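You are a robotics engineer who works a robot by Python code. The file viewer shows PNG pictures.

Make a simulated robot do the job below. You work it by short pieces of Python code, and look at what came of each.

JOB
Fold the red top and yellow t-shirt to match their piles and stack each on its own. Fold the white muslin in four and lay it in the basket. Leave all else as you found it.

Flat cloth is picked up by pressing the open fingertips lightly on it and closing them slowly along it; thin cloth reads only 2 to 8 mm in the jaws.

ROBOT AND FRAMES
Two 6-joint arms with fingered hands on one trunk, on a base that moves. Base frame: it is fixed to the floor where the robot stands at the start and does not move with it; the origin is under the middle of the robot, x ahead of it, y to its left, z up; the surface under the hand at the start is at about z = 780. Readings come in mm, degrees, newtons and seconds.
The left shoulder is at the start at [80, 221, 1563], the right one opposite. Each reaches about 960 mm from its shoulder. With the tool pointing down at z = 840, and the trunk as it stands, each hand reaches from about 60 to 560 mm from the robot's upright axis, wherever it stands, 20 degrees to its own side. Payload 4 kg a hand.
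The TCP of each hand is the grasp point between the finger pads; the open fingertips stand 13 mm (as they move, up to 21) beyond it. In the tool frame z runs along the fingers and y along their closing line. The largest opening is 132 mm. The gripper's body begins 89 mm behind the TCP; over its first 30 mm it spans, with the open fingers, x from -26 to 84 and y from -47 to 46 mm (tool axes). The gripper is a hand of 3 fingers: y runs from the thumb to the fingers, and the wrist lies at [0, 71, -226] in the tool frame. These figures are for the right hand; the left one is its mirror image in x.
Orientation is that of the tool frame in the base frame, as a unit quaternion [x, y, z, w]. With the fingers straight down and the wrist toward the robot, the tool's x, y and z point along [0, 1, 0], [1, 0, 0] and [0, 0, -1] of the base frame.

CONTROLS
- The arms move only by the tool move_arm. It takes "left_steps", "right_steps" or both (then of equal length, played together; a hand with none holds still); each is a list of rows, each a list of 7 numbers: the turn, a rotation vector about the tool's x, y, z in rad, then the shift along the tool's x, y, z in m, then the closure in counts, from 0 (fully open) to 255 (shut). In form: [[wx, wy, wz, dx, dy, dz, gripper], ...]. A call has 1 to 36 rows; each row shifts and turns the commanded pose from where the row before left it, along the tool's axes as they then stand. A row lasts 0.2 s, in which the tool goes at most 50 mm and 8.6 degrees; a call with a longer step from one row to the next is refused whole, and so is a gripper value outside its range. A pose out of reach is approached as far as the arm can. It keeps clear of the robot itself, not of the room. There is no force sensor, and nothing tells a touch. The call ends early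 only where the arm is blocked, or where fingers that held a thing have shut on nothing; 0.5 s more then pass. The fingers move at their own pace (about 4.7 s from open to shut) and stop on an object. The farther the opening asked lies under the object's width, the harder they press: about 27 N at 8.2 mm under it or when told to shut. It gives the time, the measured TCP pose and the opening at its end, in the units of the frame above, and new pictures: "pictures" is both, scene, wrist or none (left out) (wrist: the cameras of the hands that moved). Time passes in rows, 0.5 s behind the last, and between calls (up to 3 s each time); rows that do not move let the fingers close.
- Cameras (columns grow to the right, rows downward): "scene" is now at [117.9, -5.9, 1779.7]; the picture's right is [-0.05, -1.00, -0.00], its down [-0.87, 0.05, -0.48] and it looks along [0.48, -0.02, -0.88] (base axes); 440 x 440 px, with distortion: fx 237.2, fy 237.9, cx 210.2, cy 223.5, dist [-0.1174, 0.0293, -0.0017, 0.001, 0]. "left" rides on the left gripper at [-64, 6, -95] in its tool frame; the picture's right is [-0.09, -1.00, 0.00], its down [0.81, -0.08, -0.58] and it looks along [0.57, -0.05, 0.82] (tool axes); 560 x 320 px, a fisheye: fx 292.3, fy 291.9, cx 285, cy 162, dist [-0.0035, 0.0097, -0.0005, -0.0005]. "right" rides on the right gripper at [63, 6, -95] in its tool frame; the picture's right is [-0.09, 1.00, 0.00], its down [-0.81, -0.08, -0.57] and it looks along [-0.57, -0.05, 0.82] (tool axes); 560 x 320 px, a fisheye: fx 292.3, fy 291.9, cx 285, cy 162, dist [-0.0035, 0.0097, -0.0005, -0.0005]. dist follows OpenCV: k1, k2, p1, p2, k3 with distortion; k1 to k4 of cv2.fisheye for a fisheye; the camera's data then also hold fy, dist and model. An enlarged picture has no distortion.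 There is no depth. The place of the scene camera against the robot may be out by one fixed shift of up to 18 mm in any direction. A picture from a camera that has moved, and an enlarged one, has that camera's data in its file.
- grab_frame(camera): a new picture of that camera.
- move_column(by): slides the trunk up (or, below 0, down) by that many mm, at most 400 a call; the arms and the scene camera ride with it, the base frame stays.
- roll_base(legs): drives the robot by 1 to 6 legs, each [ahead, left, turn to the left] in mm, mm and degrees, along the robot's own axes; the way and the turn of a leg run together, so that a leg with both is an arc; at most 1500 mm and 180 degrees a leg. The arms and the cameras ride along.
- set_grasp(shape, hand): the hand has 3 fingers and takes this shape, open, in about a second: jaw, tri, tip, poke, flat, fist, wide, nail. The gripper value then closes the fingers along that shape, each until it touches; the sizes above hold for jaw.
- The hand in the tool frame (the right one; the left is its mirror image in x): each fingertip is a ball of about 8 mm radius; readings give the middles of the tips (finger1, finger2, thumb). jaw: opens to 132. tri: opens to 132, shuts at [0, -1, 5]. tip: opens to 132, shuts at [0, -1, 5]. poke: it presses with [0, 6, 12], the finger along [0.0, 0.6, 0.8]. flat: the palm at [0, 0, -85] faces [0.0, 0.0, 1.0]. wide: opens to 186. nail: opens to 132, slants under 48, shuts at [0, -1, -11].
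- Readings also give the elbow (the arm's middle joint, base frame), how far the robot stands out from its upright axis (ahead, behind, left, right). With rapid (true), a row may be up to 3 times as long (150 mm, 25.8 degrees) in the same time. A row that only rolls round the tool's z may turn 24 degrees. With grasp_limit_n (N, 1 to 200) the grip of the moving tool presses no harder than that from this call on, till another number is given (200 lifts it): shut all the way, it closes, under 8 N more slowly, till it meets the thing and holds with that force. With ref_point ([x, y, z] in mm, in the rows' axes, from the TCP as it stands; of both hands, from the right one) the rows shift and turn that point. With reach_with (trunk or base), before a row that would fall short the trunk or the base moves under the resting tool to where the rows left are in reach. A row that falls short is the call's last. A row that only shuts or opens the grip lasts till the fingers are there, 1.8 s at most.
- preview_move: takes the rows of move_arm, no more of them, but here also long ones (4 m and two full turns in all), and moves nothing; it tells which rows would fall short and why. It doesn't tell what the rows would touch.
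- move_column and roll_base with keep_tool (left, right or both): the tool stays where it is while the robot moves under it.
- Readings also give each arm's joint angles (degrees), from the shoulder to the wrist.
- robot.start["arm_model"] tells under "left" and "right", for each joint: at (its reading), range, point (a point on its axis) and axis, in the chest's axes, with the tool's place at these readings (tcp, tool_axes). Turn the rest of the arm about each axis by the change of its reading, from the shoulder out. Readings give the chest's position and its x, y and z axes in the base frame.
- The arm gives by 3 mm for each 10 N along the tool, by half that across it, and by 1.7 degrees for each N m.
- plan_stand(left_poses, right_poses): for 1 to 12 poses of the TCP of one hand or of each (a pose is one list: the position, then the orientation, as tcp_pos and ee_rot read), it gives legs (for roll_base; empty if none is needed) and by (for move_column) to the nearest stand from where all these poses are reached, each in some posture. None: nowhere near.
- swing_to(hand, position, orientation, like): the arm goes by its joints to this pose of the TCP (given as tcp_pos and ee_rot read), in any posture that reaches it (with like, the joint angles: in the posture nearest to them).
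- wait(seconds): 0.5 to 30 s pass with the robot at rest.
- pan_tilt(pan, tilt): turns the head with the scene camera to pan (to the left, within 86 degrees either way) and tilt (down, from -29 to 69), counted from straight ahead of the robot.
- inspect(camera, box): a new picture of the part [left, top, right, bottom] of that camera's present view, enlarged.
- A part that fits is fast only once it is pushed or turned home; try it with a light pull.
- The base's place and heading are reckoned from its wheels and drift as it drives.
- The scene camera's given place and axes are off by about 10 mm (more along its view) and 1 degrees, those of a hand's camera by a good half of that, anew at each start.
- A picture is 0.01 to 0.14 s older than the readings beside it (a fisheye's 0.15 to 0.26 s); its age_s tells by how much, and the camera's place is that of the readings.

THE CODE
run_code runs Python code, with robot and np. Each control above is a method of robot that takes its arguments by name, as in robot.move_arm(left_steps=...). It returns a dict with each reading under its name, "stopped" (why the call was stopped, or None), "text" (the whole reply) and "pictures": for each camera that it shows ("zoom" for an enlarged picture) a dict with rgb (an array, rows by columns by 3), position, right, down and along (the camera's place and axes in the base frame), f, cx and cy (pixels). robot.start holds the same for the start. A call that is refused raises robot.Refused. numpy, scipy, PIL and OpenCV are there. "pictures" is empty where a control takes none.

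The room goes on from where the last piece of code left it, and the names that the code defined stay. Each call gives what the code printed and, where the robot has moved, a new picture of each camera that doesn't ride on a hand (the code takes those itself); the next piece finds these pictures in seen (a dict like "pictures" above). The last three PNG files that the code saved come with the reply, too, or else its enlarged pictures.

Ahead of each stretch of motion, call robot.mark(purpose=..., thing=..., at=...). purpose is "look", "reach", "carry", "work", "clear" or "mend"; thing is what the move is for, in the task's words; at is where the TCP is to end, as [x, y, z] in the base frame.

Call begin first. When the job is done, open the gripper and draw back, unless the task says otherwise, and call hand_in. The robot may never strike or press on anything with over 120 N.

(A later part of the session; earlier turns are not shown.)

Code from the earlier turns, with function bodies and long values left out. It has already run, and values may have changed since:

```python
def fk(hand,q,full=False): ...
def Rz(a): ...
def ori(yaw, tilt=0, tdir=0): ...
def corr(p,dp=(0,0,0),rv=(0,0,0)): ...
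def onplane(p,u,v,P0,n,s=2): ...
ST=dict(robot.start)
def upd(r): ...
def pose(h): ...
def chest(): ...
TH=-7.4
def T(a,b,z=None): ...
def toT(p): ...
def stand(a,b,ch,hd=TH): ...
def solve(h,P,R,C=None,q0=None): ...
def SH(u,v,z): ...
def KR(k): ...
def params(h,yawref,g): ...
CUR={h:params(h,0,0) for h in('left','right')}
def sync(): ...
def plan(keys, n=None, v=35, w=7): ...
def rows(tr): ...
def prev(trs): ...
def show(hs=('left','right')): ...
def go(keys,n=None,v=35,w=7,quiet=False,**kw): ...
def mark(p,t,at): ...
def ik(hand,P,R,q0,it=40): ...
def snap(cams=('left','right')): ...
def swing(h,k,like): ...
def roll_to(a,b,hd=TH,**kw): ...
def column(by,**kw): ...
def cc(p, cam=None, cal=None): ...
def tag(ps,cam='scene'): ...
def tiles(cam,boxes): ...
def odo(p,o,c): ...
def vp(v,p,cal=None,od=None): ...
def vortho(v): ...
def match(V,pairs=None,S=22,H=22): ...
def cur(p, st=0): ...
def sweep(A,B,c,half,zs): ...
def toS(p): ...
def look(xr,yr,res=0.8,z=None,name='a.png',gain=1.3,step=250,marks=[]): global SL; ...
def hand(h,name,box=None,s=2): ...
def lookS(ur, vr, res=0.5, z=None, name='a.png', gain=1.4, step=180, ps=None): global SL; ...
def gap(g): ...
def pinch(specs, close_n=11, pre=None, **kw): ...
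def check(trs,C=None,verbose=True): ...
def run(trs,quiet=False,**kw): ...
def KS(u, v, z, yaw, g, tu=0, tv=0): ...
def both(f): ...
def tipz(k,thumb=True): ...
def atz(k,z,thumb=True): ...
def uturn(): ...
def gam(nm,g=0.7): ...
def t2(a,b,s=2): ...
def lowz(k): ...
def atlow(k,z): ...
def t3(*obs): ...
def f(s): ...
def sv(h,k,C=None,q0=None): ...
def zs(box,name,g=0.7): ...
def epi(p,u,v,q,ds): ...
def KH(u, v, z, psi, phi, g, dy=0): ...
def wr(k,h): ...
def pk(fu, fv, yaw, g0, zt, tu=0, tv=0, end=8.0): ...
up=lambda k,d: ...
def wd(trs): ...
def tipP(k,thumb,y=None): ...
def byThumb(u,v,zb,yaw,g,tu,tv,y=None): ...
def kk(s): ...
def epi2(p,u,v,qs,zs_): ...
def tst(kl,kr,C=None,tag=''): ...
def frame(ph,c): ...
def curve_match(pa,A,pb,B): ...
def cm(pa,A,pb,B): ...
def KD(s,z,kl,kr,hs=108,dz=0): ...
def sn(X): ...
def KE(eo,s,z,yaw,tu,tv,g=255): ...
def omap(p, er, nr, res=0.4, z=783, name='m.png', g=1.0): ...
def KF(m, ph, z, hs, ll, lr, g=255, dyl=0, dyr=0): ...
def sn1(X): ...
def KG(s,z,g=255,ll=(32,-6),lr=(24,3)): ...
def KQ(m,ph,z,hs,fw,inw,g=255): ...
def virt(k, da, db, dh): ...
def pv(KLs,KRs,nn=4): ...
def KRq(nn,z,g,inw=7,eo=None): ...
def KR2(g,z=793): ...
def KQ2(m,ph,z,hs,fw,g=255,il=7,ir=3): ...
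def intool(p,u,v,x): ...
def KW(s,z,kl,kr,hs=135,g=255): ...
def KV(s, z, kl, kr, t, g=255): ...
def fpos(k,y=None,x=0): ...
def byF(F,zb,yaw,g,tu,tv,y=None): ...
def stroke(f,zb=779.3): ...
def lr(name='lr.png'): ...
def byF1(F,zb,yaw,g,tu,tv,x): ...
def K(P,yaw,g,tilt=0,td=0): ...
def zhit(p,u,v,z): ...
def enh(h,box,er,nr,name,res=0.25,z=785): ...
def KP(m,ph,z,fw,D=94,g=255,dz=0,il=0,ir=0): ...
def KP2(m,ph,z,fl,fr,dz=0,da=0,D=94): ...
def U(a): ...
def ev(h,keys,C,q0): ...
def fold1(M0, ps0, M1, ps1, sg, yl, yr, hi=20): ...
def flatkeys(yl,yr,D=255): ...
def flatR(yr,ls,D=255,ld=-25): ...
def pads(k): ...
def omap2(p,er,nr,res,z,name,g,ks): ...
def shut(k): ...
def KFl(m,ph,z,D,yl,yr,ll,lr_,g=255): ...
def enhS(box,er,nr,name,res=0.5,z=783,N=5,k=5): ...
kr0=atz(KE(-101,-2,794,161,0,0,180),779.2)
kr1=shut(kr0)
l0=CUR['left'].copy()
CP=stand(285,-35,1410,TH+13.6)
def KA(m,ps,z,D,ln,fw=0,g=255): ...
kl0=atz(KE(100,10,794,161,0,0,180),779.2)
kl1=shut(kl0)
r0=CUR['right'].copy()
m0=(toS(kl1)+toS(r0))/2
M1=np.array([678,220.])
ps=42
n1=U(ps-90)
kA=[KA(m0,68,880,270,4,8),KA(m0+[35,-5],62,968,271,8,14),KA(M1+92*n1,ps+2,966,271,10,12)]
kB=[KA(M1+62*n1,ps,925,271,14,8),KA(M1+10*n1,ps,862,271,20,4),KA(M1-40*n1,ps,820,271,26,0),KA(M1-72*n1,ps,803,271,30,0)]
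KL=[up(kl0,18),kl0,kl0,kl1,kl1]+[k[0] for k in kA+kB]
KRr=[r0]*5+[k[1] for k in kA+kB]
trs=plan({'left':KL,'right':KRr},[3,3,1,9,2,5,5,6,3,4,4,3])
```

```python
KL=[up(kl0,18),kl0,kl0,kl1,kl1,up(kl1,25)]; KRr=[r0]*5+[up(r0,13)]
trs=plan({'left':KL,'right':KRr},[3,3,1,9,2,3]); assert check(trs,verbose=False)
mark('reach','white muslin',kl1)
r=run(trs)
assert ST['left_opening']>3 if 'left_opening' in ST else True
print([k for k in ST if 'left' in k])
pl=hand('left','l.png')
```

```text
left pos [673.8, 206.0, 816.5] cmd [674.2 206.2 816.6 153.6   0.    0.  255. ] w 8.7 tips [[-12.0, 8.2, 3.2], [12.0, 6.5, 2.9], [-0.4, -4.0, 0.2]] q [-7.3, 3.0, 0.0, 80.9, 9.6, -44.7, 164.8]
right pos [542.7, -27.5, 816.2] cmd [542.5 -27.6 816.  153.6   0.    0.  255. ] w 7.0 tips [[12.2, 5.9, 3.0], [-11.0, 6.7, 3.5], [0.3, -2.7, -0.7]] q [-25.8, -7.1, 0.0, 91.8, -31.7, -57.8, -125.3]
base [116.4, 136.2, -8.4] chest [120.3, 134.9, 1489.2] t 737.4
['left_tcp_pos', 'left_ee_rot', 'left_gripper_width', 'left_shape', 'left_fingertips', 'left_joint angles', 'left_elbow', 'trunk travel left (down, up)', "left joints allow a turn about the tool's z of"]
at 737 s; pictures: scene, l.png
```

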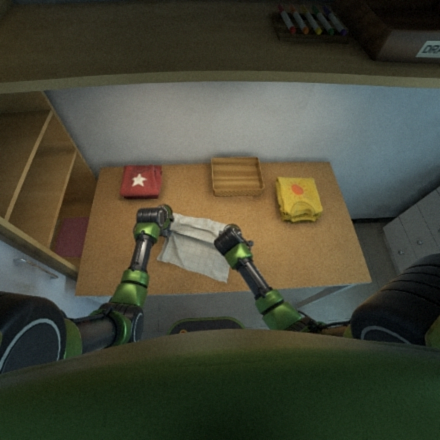

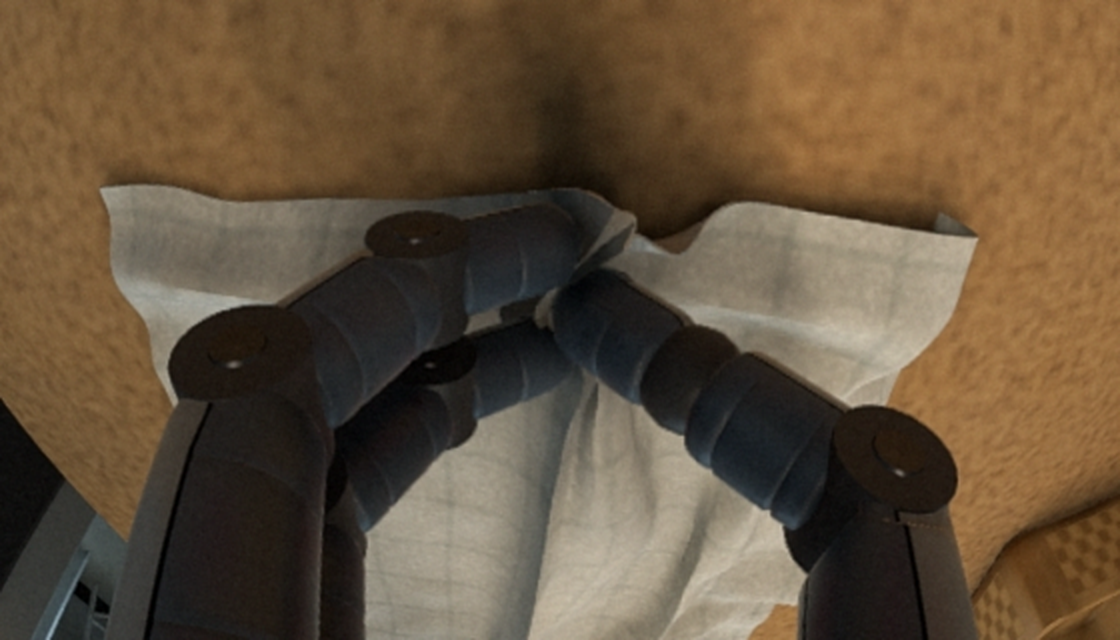

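```python
kA=[KA(m0,70,885,269,3,6),KA(m0+[35,-5],62,972,270,8,14),KA(M1+92*n1,ps+2,972,270,10,12)]
trs=plan({'left':[k[0] for k in kA],'right':[k[1] for k in kA]},[4,5,7]); assert check(trs)
mark('work','white muslin',kA[-1][1])
run(trs)
pl=hand('left','l.png'); pr=hand('right','r.png')
zS=zs([160,160,270,270],'s.png',1.0)
```

```text
left 16 rows; min [ -7.  -5.  70.  10. -49. 122.] max [ -4.  26. 106.  40. -45. 164.] maxstep 6.0 bad []
right 16 rows; min [ -34.  -14.   91.  -55.  -81. -126.] max [ -25.    4.  116.  -32.  -57. -102.] maxstep 4.0 bad []
left pos [861.3, 135.9, 972.5] cmd [861.3 135.6 972.  126.6  17.9  -9.6 255. ] w 8.7 tips [[-12.0, 8.2, 3.2], [12.0, 6.5, 2.9], [-0.4, -4.0, 0.2]] q [-4.2, 24.5, 0.0, 71.8, 39.1, -49.7, 122.9]
right pos [645.1, -25.1, 972.0] cmd [644.5 -25.4 972.  126.6  17.9  -9.6 255. ] w 5.3 tips [[12.2, 5.9, 3.0], [-11.0, 5.8, 4.1], [-0.3, -2.0, -1.0]] q [-31.8, 3.8, 0.0, 100.2, -54.5, -81.2, -102.4]
base [116.4, 136.2, -8.4] chest [121.7, 135.0, 1489.2] t 741.1
at 742 s; pictures: scene, l.png, r.png, s.png
```

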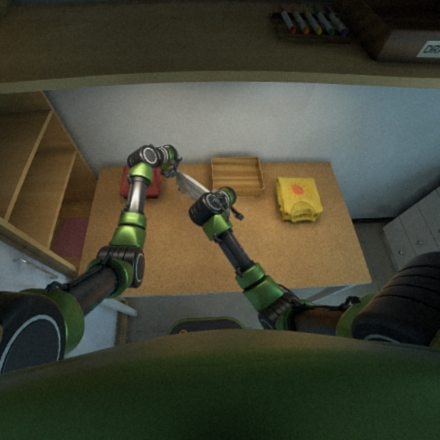

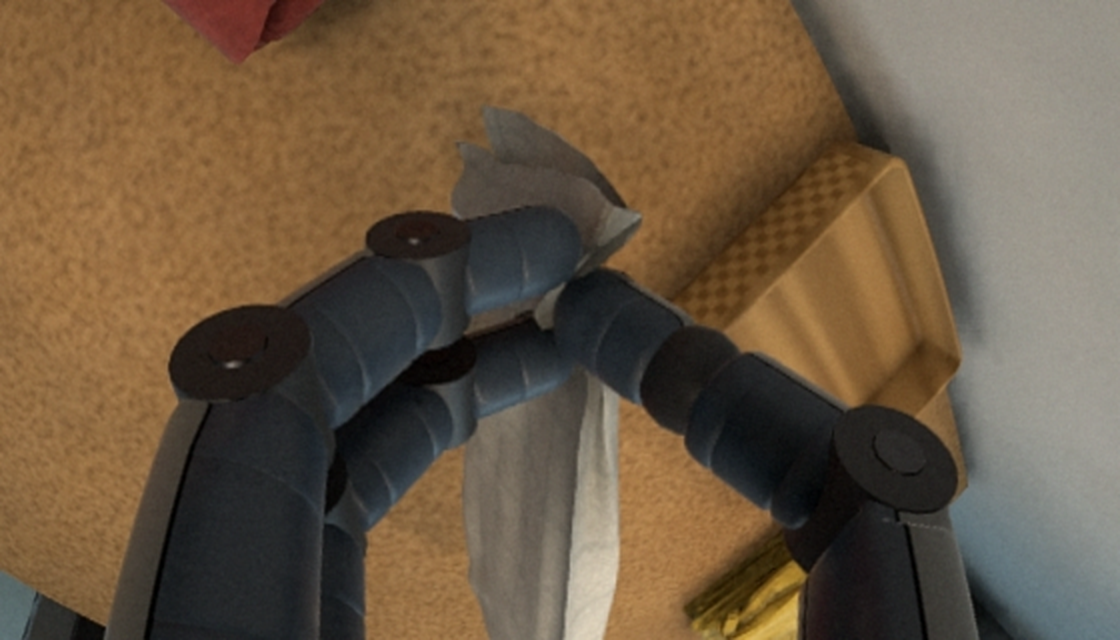

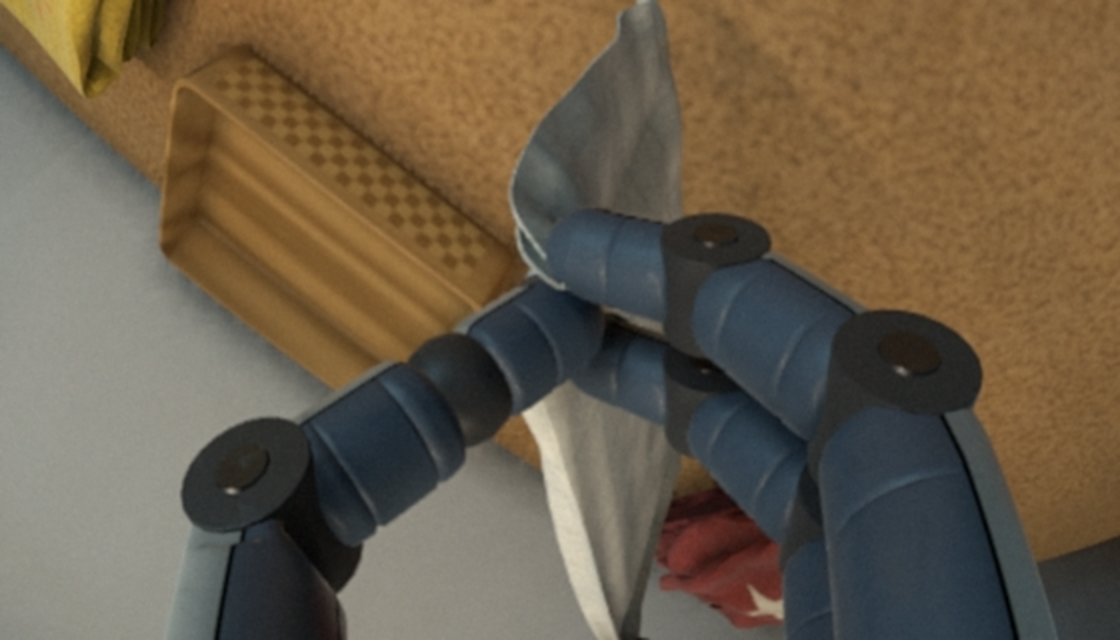

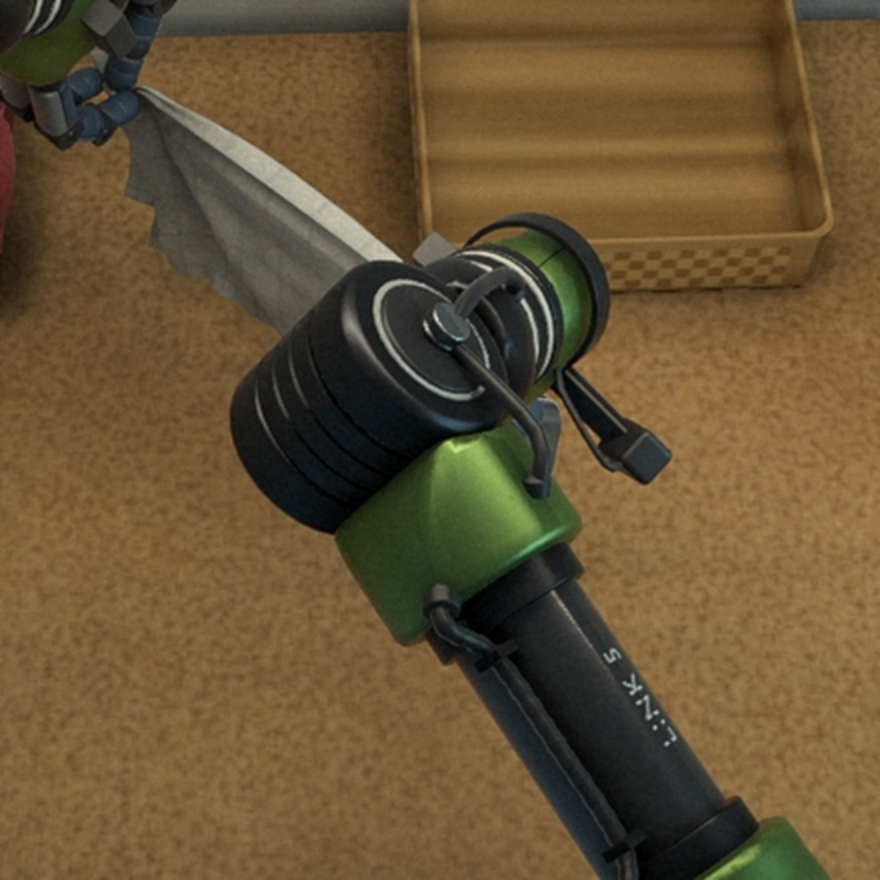

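```python
M1=np.array([672,214.])
kB=[KA(M1+62*n1,ps,926,268,14,8),KA(M1+8*n1,ps,862,267,20,4),KA(M1-45*n1,ps,821,267,26,0),KA(M1-80*n1,ps,802,267,30,0)]
trs=plan({'left':[k[0] for k in kB],'right':[k[1] for k in kB]},[4,5,5,4]); assert check(trs); print(lowz(kB[-1][0]))
mark('work','white muslin',kB[-1][1])
run(trs)
c,e,n=frame(ps-90,M1)
pl=hand('left','l.png'); pr=hand('right','r.png')
zS=zs([150,180,250,280],'s.png',1.0)
```

```text
left 18 rows; min [ -4.  16.  49.  40. -59.  72.] max [ 17.  25.  70.  81. -48. 122.] maxstep 4.0 bad []
right 18 rows; min [ -60.    4.   45.  -64.  -96. -102.] max [-31.  19. 100. -55. -81. -59.] maxstep 4.0 bad []
785.6698729810778
left pos [758.2, 268.2, 802.0] cmd [758.4 267.3 802.  124.6  17.  -24.7 255. ] w 8.6 tips [[-12.0, 8.2, 3.2], [12.0, 6.5, 2.9], [-0.4, -4.0, 0.2]] q [17.2, 15.4, 0.0, 50.6, 80.2, -59.0, 73.1]
right pos [539.1, 116.7, 802.2] cmd [538.6 115.7 802.  124.6  17.  -24.7 255. ] w 5.3 tips [[12.2, 5.9, 3.0], [-11.0, 5.8, 4.1], [-0.3, -2.0, -1.0]] q [-60.6, 18.5, 0.0, 45.9, -64.3, -96.2, -59.6]
base [116.4, 136.2, -8.4] chest [121.1, 136.8, 1489.2] t 746.4
at 746 s; pictures: scene, l.png, r.png, s.png
```

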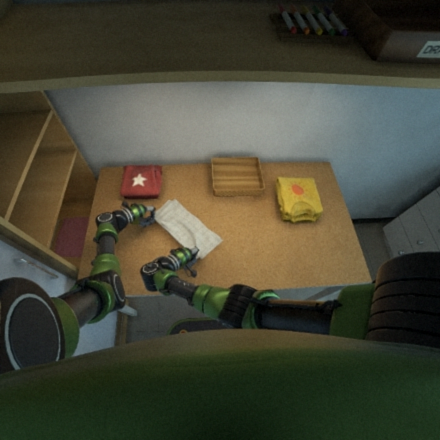

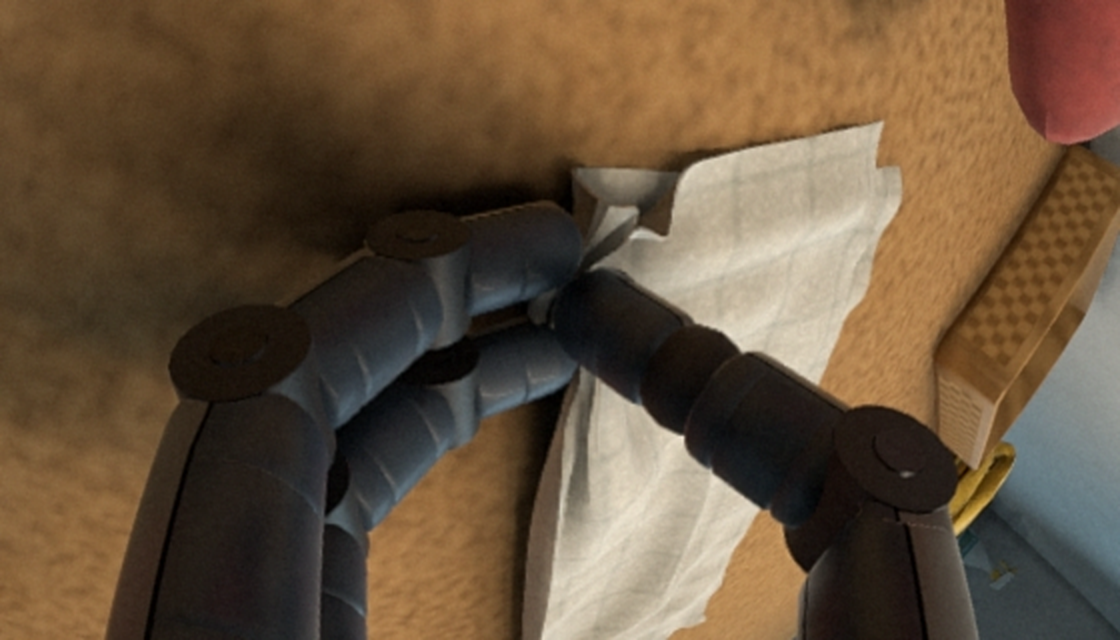

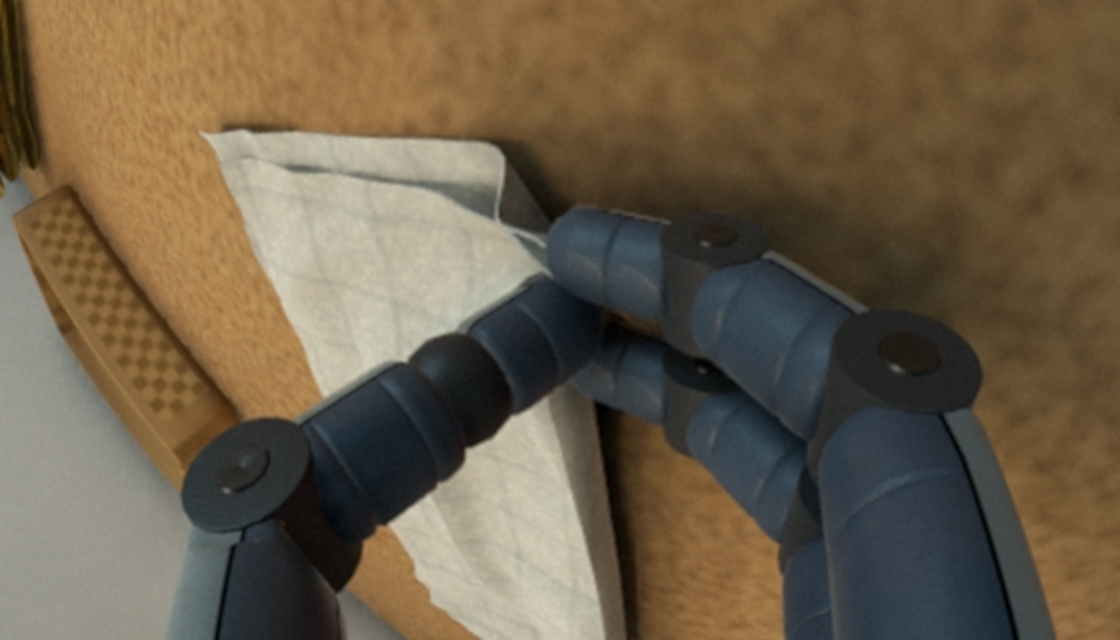

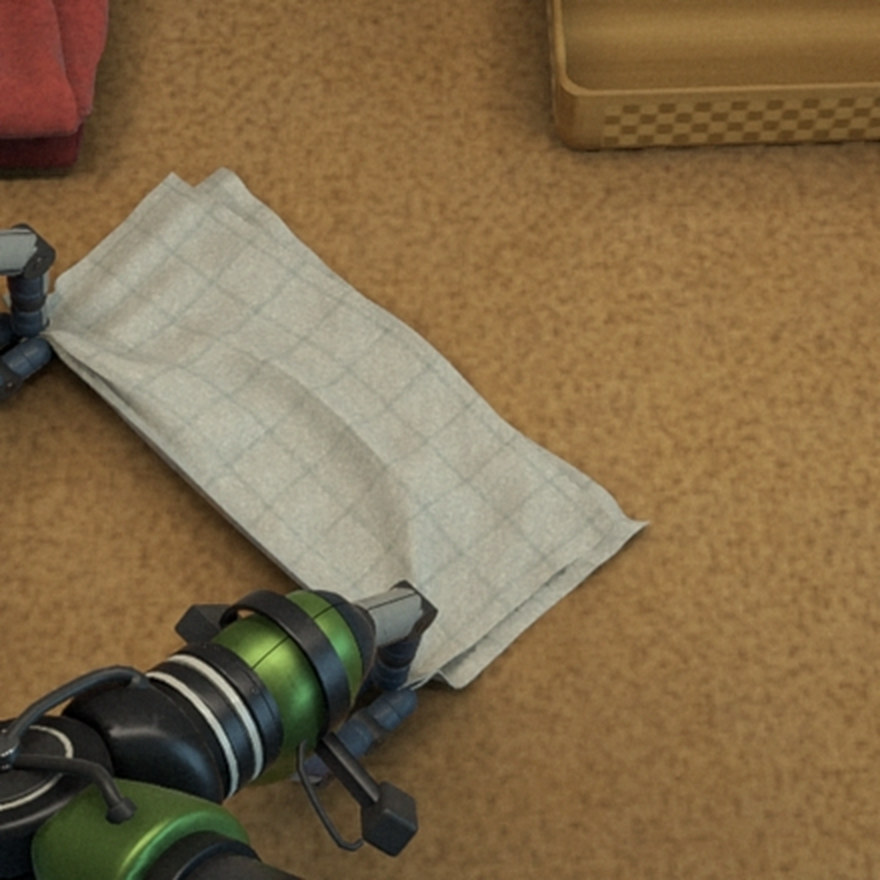

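```python
l0=CUR['left'].copy(); r0=CUR['right'].copy()
a1,b1=KA(M1-84*n1,ps,801,267,34,0); a2,b2=KA(M1-88*n1,ps,808,267,34,0,208); a3,b3=KA(M1-104*n1,ps,835,267,28,0,200)
KL=[a1,a2,a3,KS(680,385,885,75,190,28,-10),KS(640,380,890,0,180,36,0),KS(570,370,892,-75,180,24,0),KS(505,360,895,-150,180,3,0)]
KRr=[b1,b2,b3,KS(530,185,875,145,190,12,-10),KS(560,170,890,165,185,8,-3),KS(585,165,895,185,180,5,0),KS(600,165,895,200,180,3,0)]
trs=plan({'left':KL,'right':KRr},[2,5,3,None,None,None,None],w=7.9); ok=check(trs); print(ok,wd(trs).min(),[round(lowz(k)) for k in trs['left'][:12]])
```

```text
left 51 rows; min [ -14.  -19.   45.  -45. -101. -133.] max [ 19.  17. 115.  86. -59.  85.] maxstep 8.0 bad []
right 51 rows; min [ -63.    1.   37.  -66. -101. -166.] max [-32.  22.  94. -10. -54. -55.] maxstep 7.0 bad []
True 143.0 [786, 785, 784, 784, 783, 783, 783, 785, 791, 802, 812, 819]
at 746 s; pictures: none, as the robot has not moved
```

```python
a2=up(a2,1); b2=up(b2,1)
KL=[a1,a2,a3,KS(680,390,885,75,190,28,-10),KS(640,395,890,0,180,36,-3),KS(570,390,892,-75,180,24,-4),KS(505,365,895,-150,180,3,0)]
KRr=[b1,b2,b3,KS(530,180,875,145,190,12,-8),KS(565,160,890,165,185,8,0),KS(590,155,895,185,180,5,2),KS(600,160,895,199,180,3,2)]
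trs=plan({'left':KL,'right':KRr},[2,5,3,None,None,None,None],w=7.9); ok=check(trs); print(ok,wd(trs).min()); assert ok and wd(trs).min()>150
first={h:t[:11] for h,t in trs.items()}; rest={h:t[10:] for h,t in trs.items()}
mark('clear','white muslin',b3)
run(first)
zS=zs([150,180,250,280],'s.png',1.0)
pl=hand('left','l.png'); pr=hand('right','r.png')
```

```text
left 51 rows; min [  -9.  -20.   45.  -41. -101. -134.] max [ 19.  17. 115.  86. -59.  85.] maxstep 7.0 bad []
right 51 rows; min [ -63.    0.   37.  -66. -101. -166.] max [-31.  22.  95.  -8. -53. -55.] maxstep 7.0 bad []
True 195.0
left pos [744.9, 287.4, 835.2] cmd [744.8 287.1 835.  124.6  15.9 -23.  200. ] w 28.3 tips [[-12.2, 22.0, 4.2], [12.4, 22.1, 4.6], [-0.2, -23.3, 3.7]] q [19.4, 10.5, 0.0, 64.7, 72.4, -62.8, 83.9]
right pos [525.1, 135.4, 834.9] cmd [525.  135.5 835.  124.6  15.9 -23.  200. ] w 27.4 tips [[12.5, 21.9, 5.4], [-12.2, 22.1, 4.9], [-0.4, -23.0, 3.8]] q [-62.8, 15.3, 0.0, 57.7, -62.7, -101.0, -66.4]
base [116.4, 136.2, -8.4] chest [120.6, 136.1, 1489.2] t 748.9
at 749 s; pictures: scene, s.png, l.png, r.png
```

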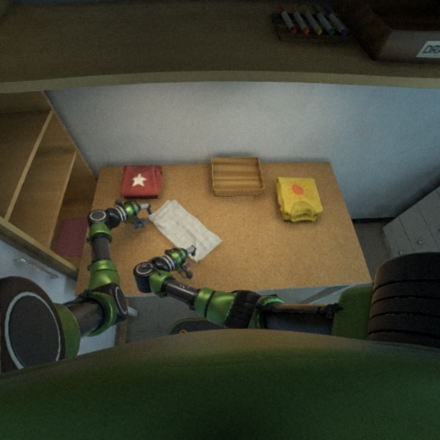

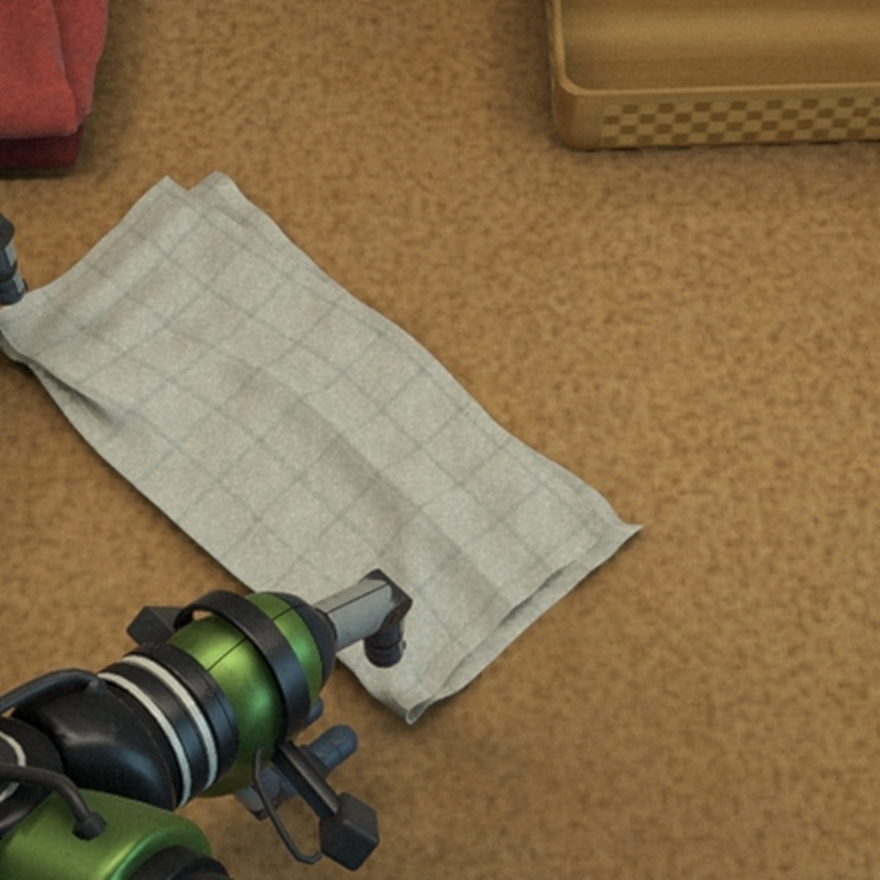

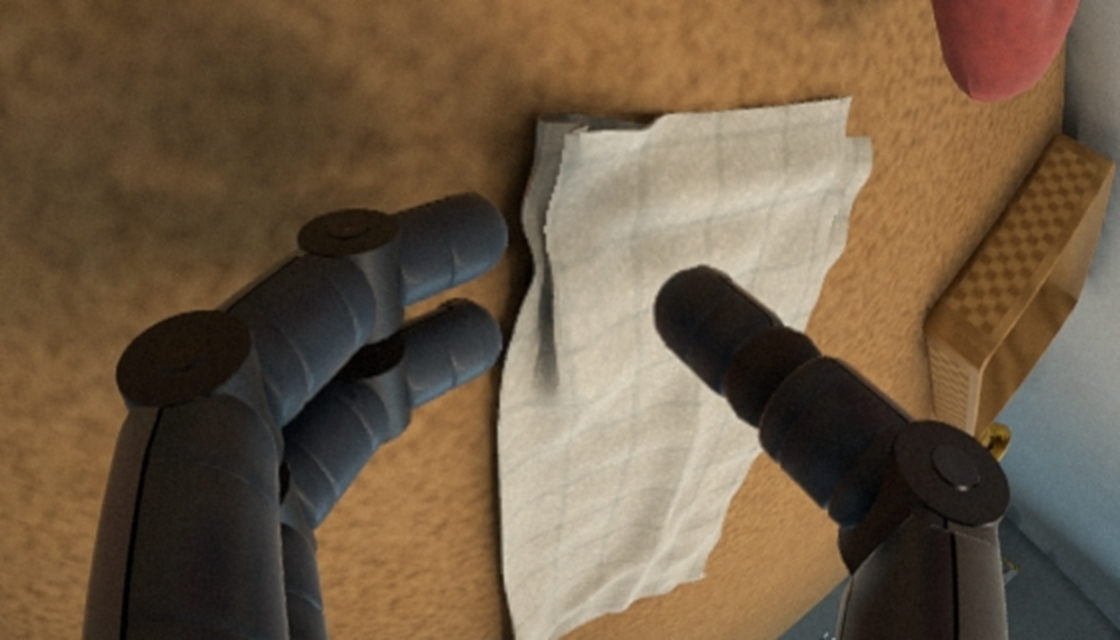

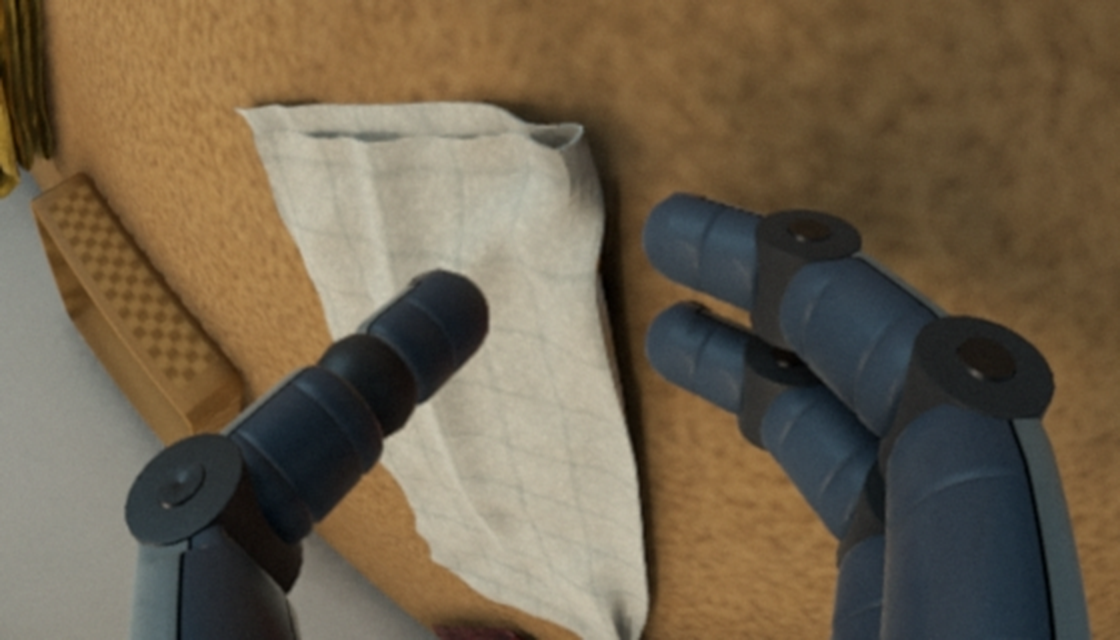

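```python
z2=enhS([158,195,232,269],(-190,190),(-120,110),'m.png',0.36,783,8,4)
z2=enhS([180,205,220,245],(-80,80),(-10,100),'m2.png',0.18,783,8,4)
```

```text
at 749 s; pictures: m.png, s.png, m2.png
```

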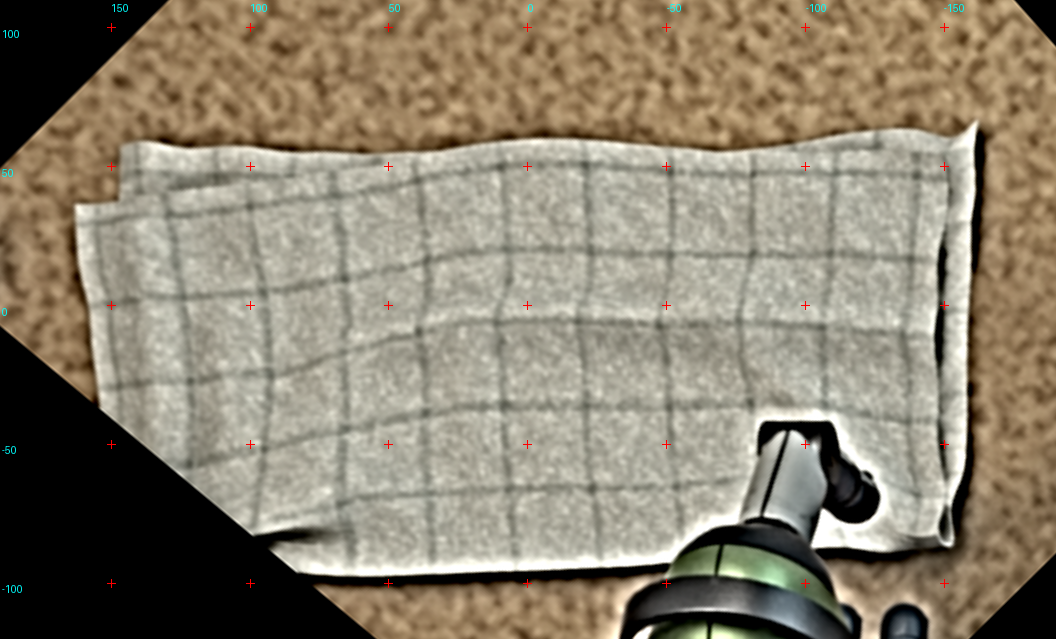

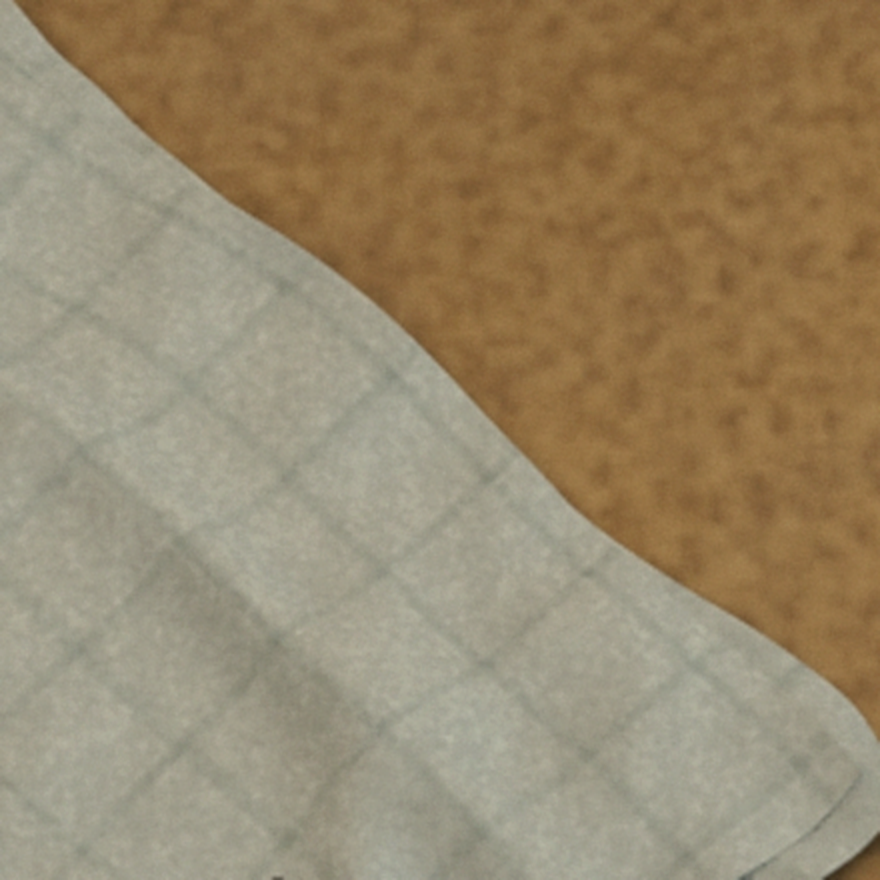

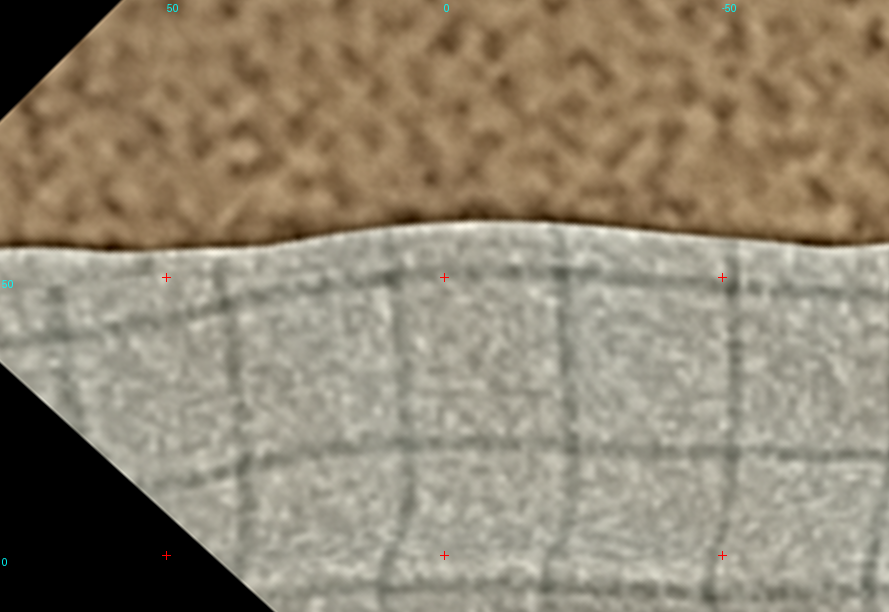

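```python
mark('reach','white muslin',KRr[-1])
run(rest,quiet=True)
r=roll_to(282,-32,TH+13.4)
column(-80,keep_tool='both')
show(); print(sn(CUR['left']),sn(CUR['right']),CUR)
pl=hand('left','l.png'); pr=hand('right','r.png')
zS=zs([110,130,330,350],'s.png',0.9)
```

```text
roll None [274.6, -71.6, 5.6] [281.5 -35.6]
column None [275.3, -72.2, 1409.8]
left pos [651.2, 187.3, 895.8] cmd [ 651.2  187.3  895.8 -143.     3.     0.3  180. ] w 37.8 tips [[-12.1, 27.0, 5.5], [12.3, 28.0, 5.5], [-0.5, -29.2, 3.8]] q [-8.5, -18.8, 0.0, 127.9, -25.8, -74.7, -140.5]
right pos [770.2, -4.3, 895.2] cmd [770.2  -4.3 895.2 205.7   2.4   2.4 180. ] w 36.9 tips [[11.4, 27.2, 5.9], [-12.6, 27.2, 5.8], [0.6, -28.0, 5.3]] q [-31.1, 4.1, 0.0, 105.4, -7.4, -66.7, -168.3]
base [274.5, -71.6, 5.6] chest [275.3, -72.2, 1409.8] t 762.7
[-0.0, -75.0, 896.0] [-11.0, 150.0, 895.0] {'left': array([ 651.2       ,  187.3       ,  895.8       , -142.97635706,    2.97131942,    0.31140766,  180.        ]), 'right': array([770.2       ,  -4.3       , 895.2       , 205.67322033,   2.44888905,   2.38694994, 180.        ])}
at 763 s; pictures: scene, l.png, r.png, s.png
```

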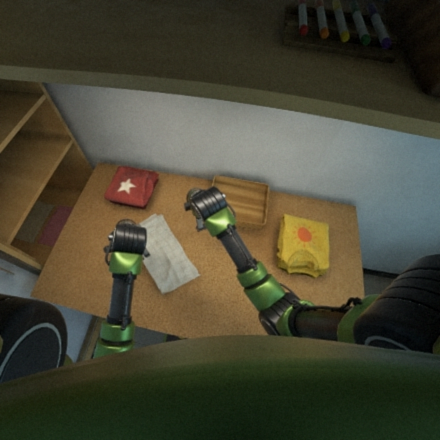

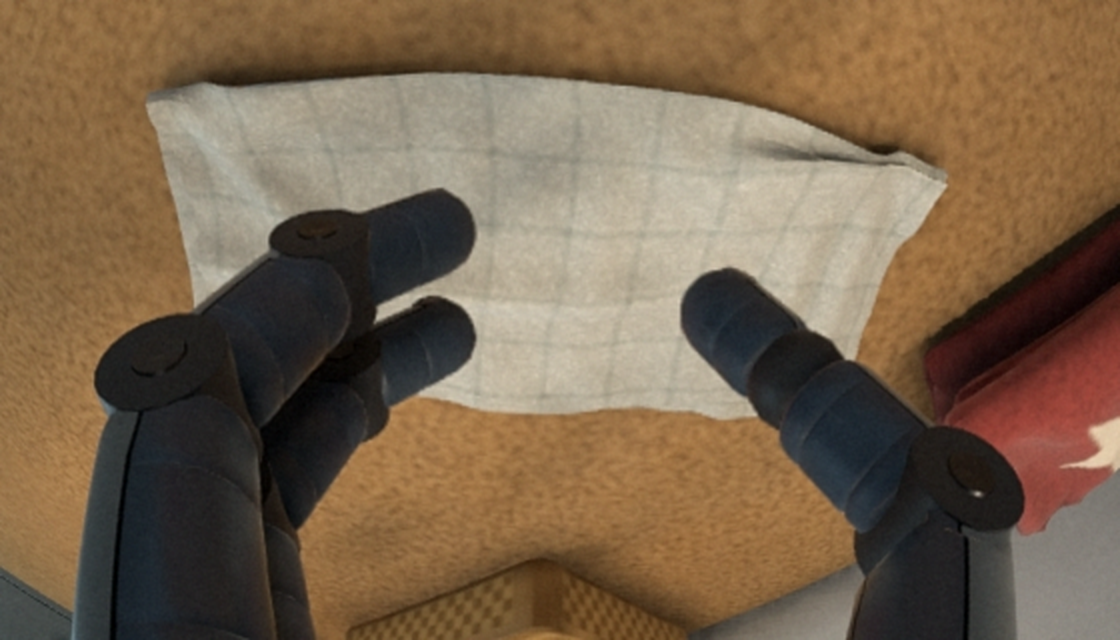

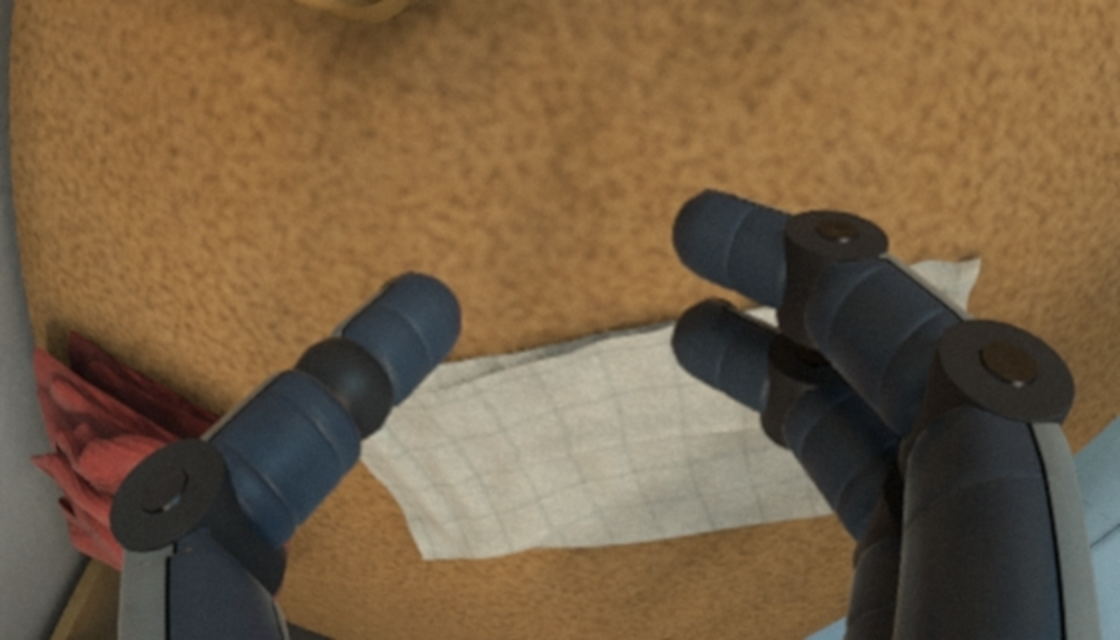

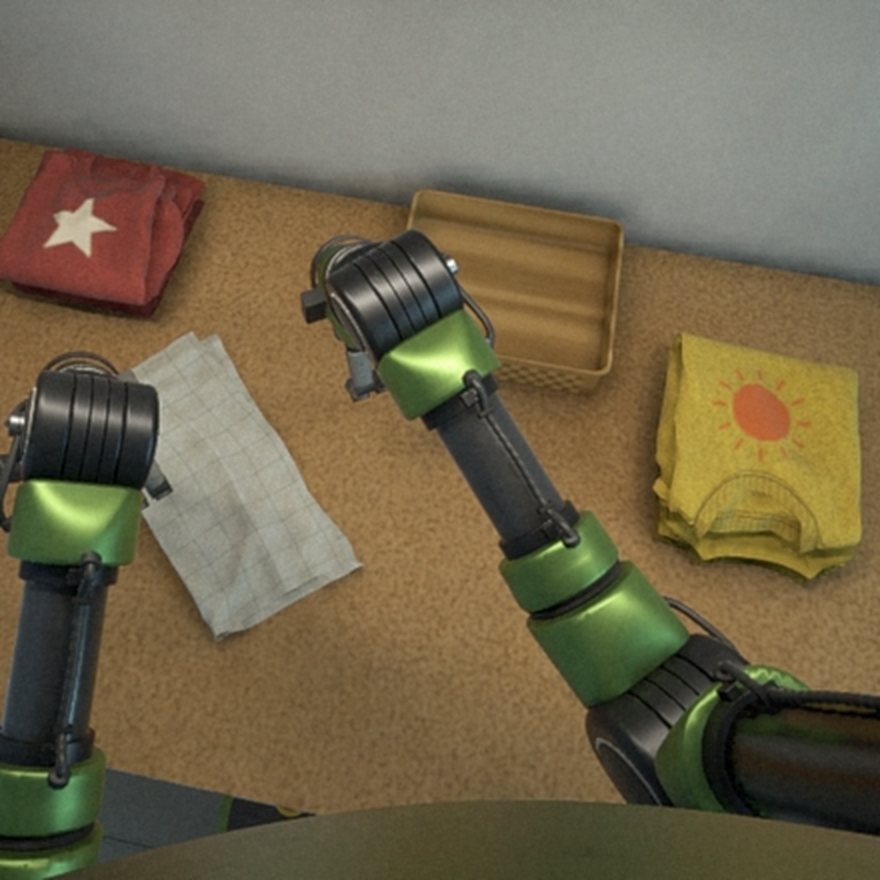

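```python
sc=0.5
print('rim',[np.round(toS(zhit(zS,u*sc,v*sc,834))).tolist() for u,v in[(415,189),(626,222),(611,378)]])
zl=enh('left',[60,20,490,230],(-190,190),(-120,90),'m.png',0.36,784)
zr=enh('right',[200,120,400,290],(-90,110),(-30,90),'m2.png',0.2,783)
z=hand('right','r.png',[230,130,350,220],1)
```

```text
rim [[1019.0, 76.0], [1018.0, -166.0], [816.0, -163.0]]
at 763 s; pictures: m.png, m2.png, r.png
```

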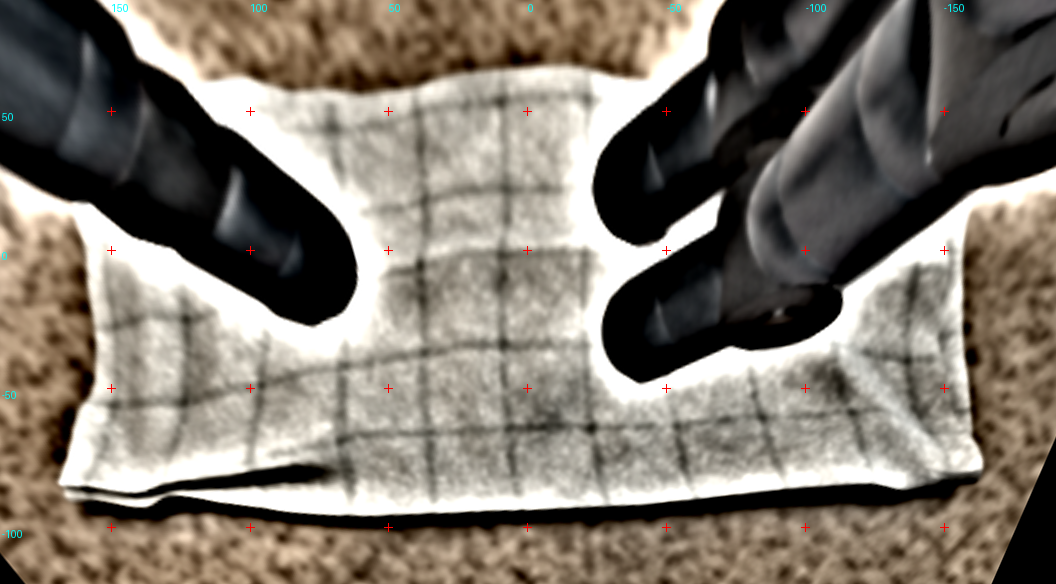

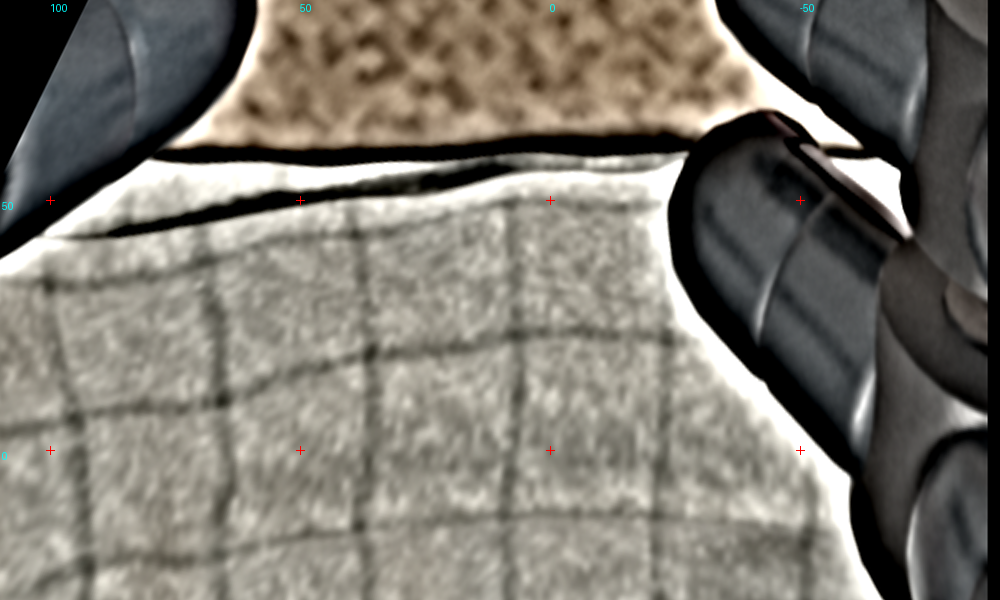

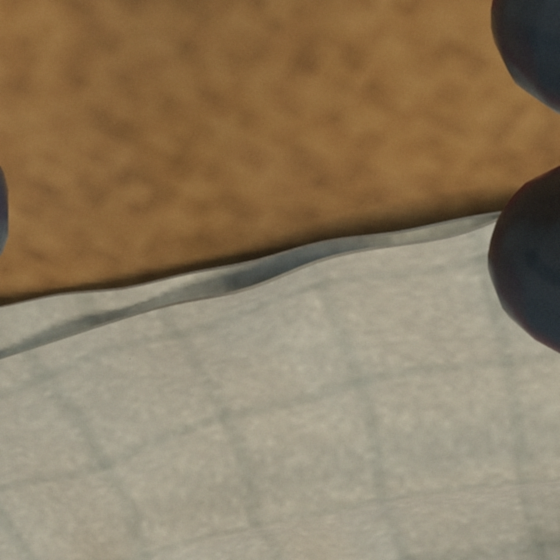

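```python
YL=-138; YR=219
kl0=atz(KE(5,-72,794,YL,0,0,182),779.4); kl1=shut(kl0)
kl2=KE(5,-72,799,YL,*(17*n),255)
kr0=atz(KE(8,42,794,YR,*(-3*n),182),779.6)
KL=[up(kl0,30),kl0,kl0,kl1,kl1,kl2]
KRr=[KE(0,110,875,215,0,0,182),KE(4,95,858,216,0,0,182),KE(4,95,858,216,0,0,182),KE(6,90,848,217,0,0,182),KE(6,88,846,217,0,0,182),up(kr0,22)]
trs=plan({'left':KL,'right':KRr},[4,4,1,9,2,5]); ok=check(trs); print(wd(trs)); assert ok and wd(trs).min()>148
mark('reach','white muslin',kl1)
run(trs)
pl=hand('left','l.png'); pr=hand('right','r.png')
zr=enh('right',[130,20,430,320],(-70,90),(-60,90),'m.png',0.22,784)
```

```text
left 25 rows; min [  -9.  -22.  109.  -26.  -75. -149.] max [   5.  -17.  127.   -4.  -48. -137.] maxstep 6.0 bad []
right 25 rows; min [ -42.    5.   85.  -10.  -67. -169.] max [ -31.   10.  105.   -7.  -56. -160.] maxstep 2.0 bad []
[220. 210. 198. 187. 181. 178. 176. 174. 173. 173. 173. 172. 172. 171. 170. 169. 168. 167. 166. 165. 163. 164. 169. 177. 185. 190.]
left pos [657.6, 187.8, 798.3] cmd [ 657.2  187.8  799.  -145.4    9.7  -14.   255. ] w 7.2 tips [[-11.6, 7.4, 3.5], [12.2, 5.9, 3.2], [0.2, -1.0, -1.9]] q [5.7, -22.5, 0.0, 113.1, -3.8, -47.5, -149.2]
right pos [723.9, 95.8, 813.1] cmd [724.4  95.6 813.9 211.6  -1.7   2.5 182. ] w 36.5 tips [[11.8, 26.8, 5.1], [-12.6, 27.2, 5.8], [0.6, -28.0, 5.3]] q [-43.0, 9.7, 0.0, 85.4, -10.7, -56.3, -159.0]
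base [274.6, -71.6, 5.6] chest [274.9, -71.9, 1409.9] t 768.5
at 768 s; pictures: scene, l.png, r.png, m.png
```

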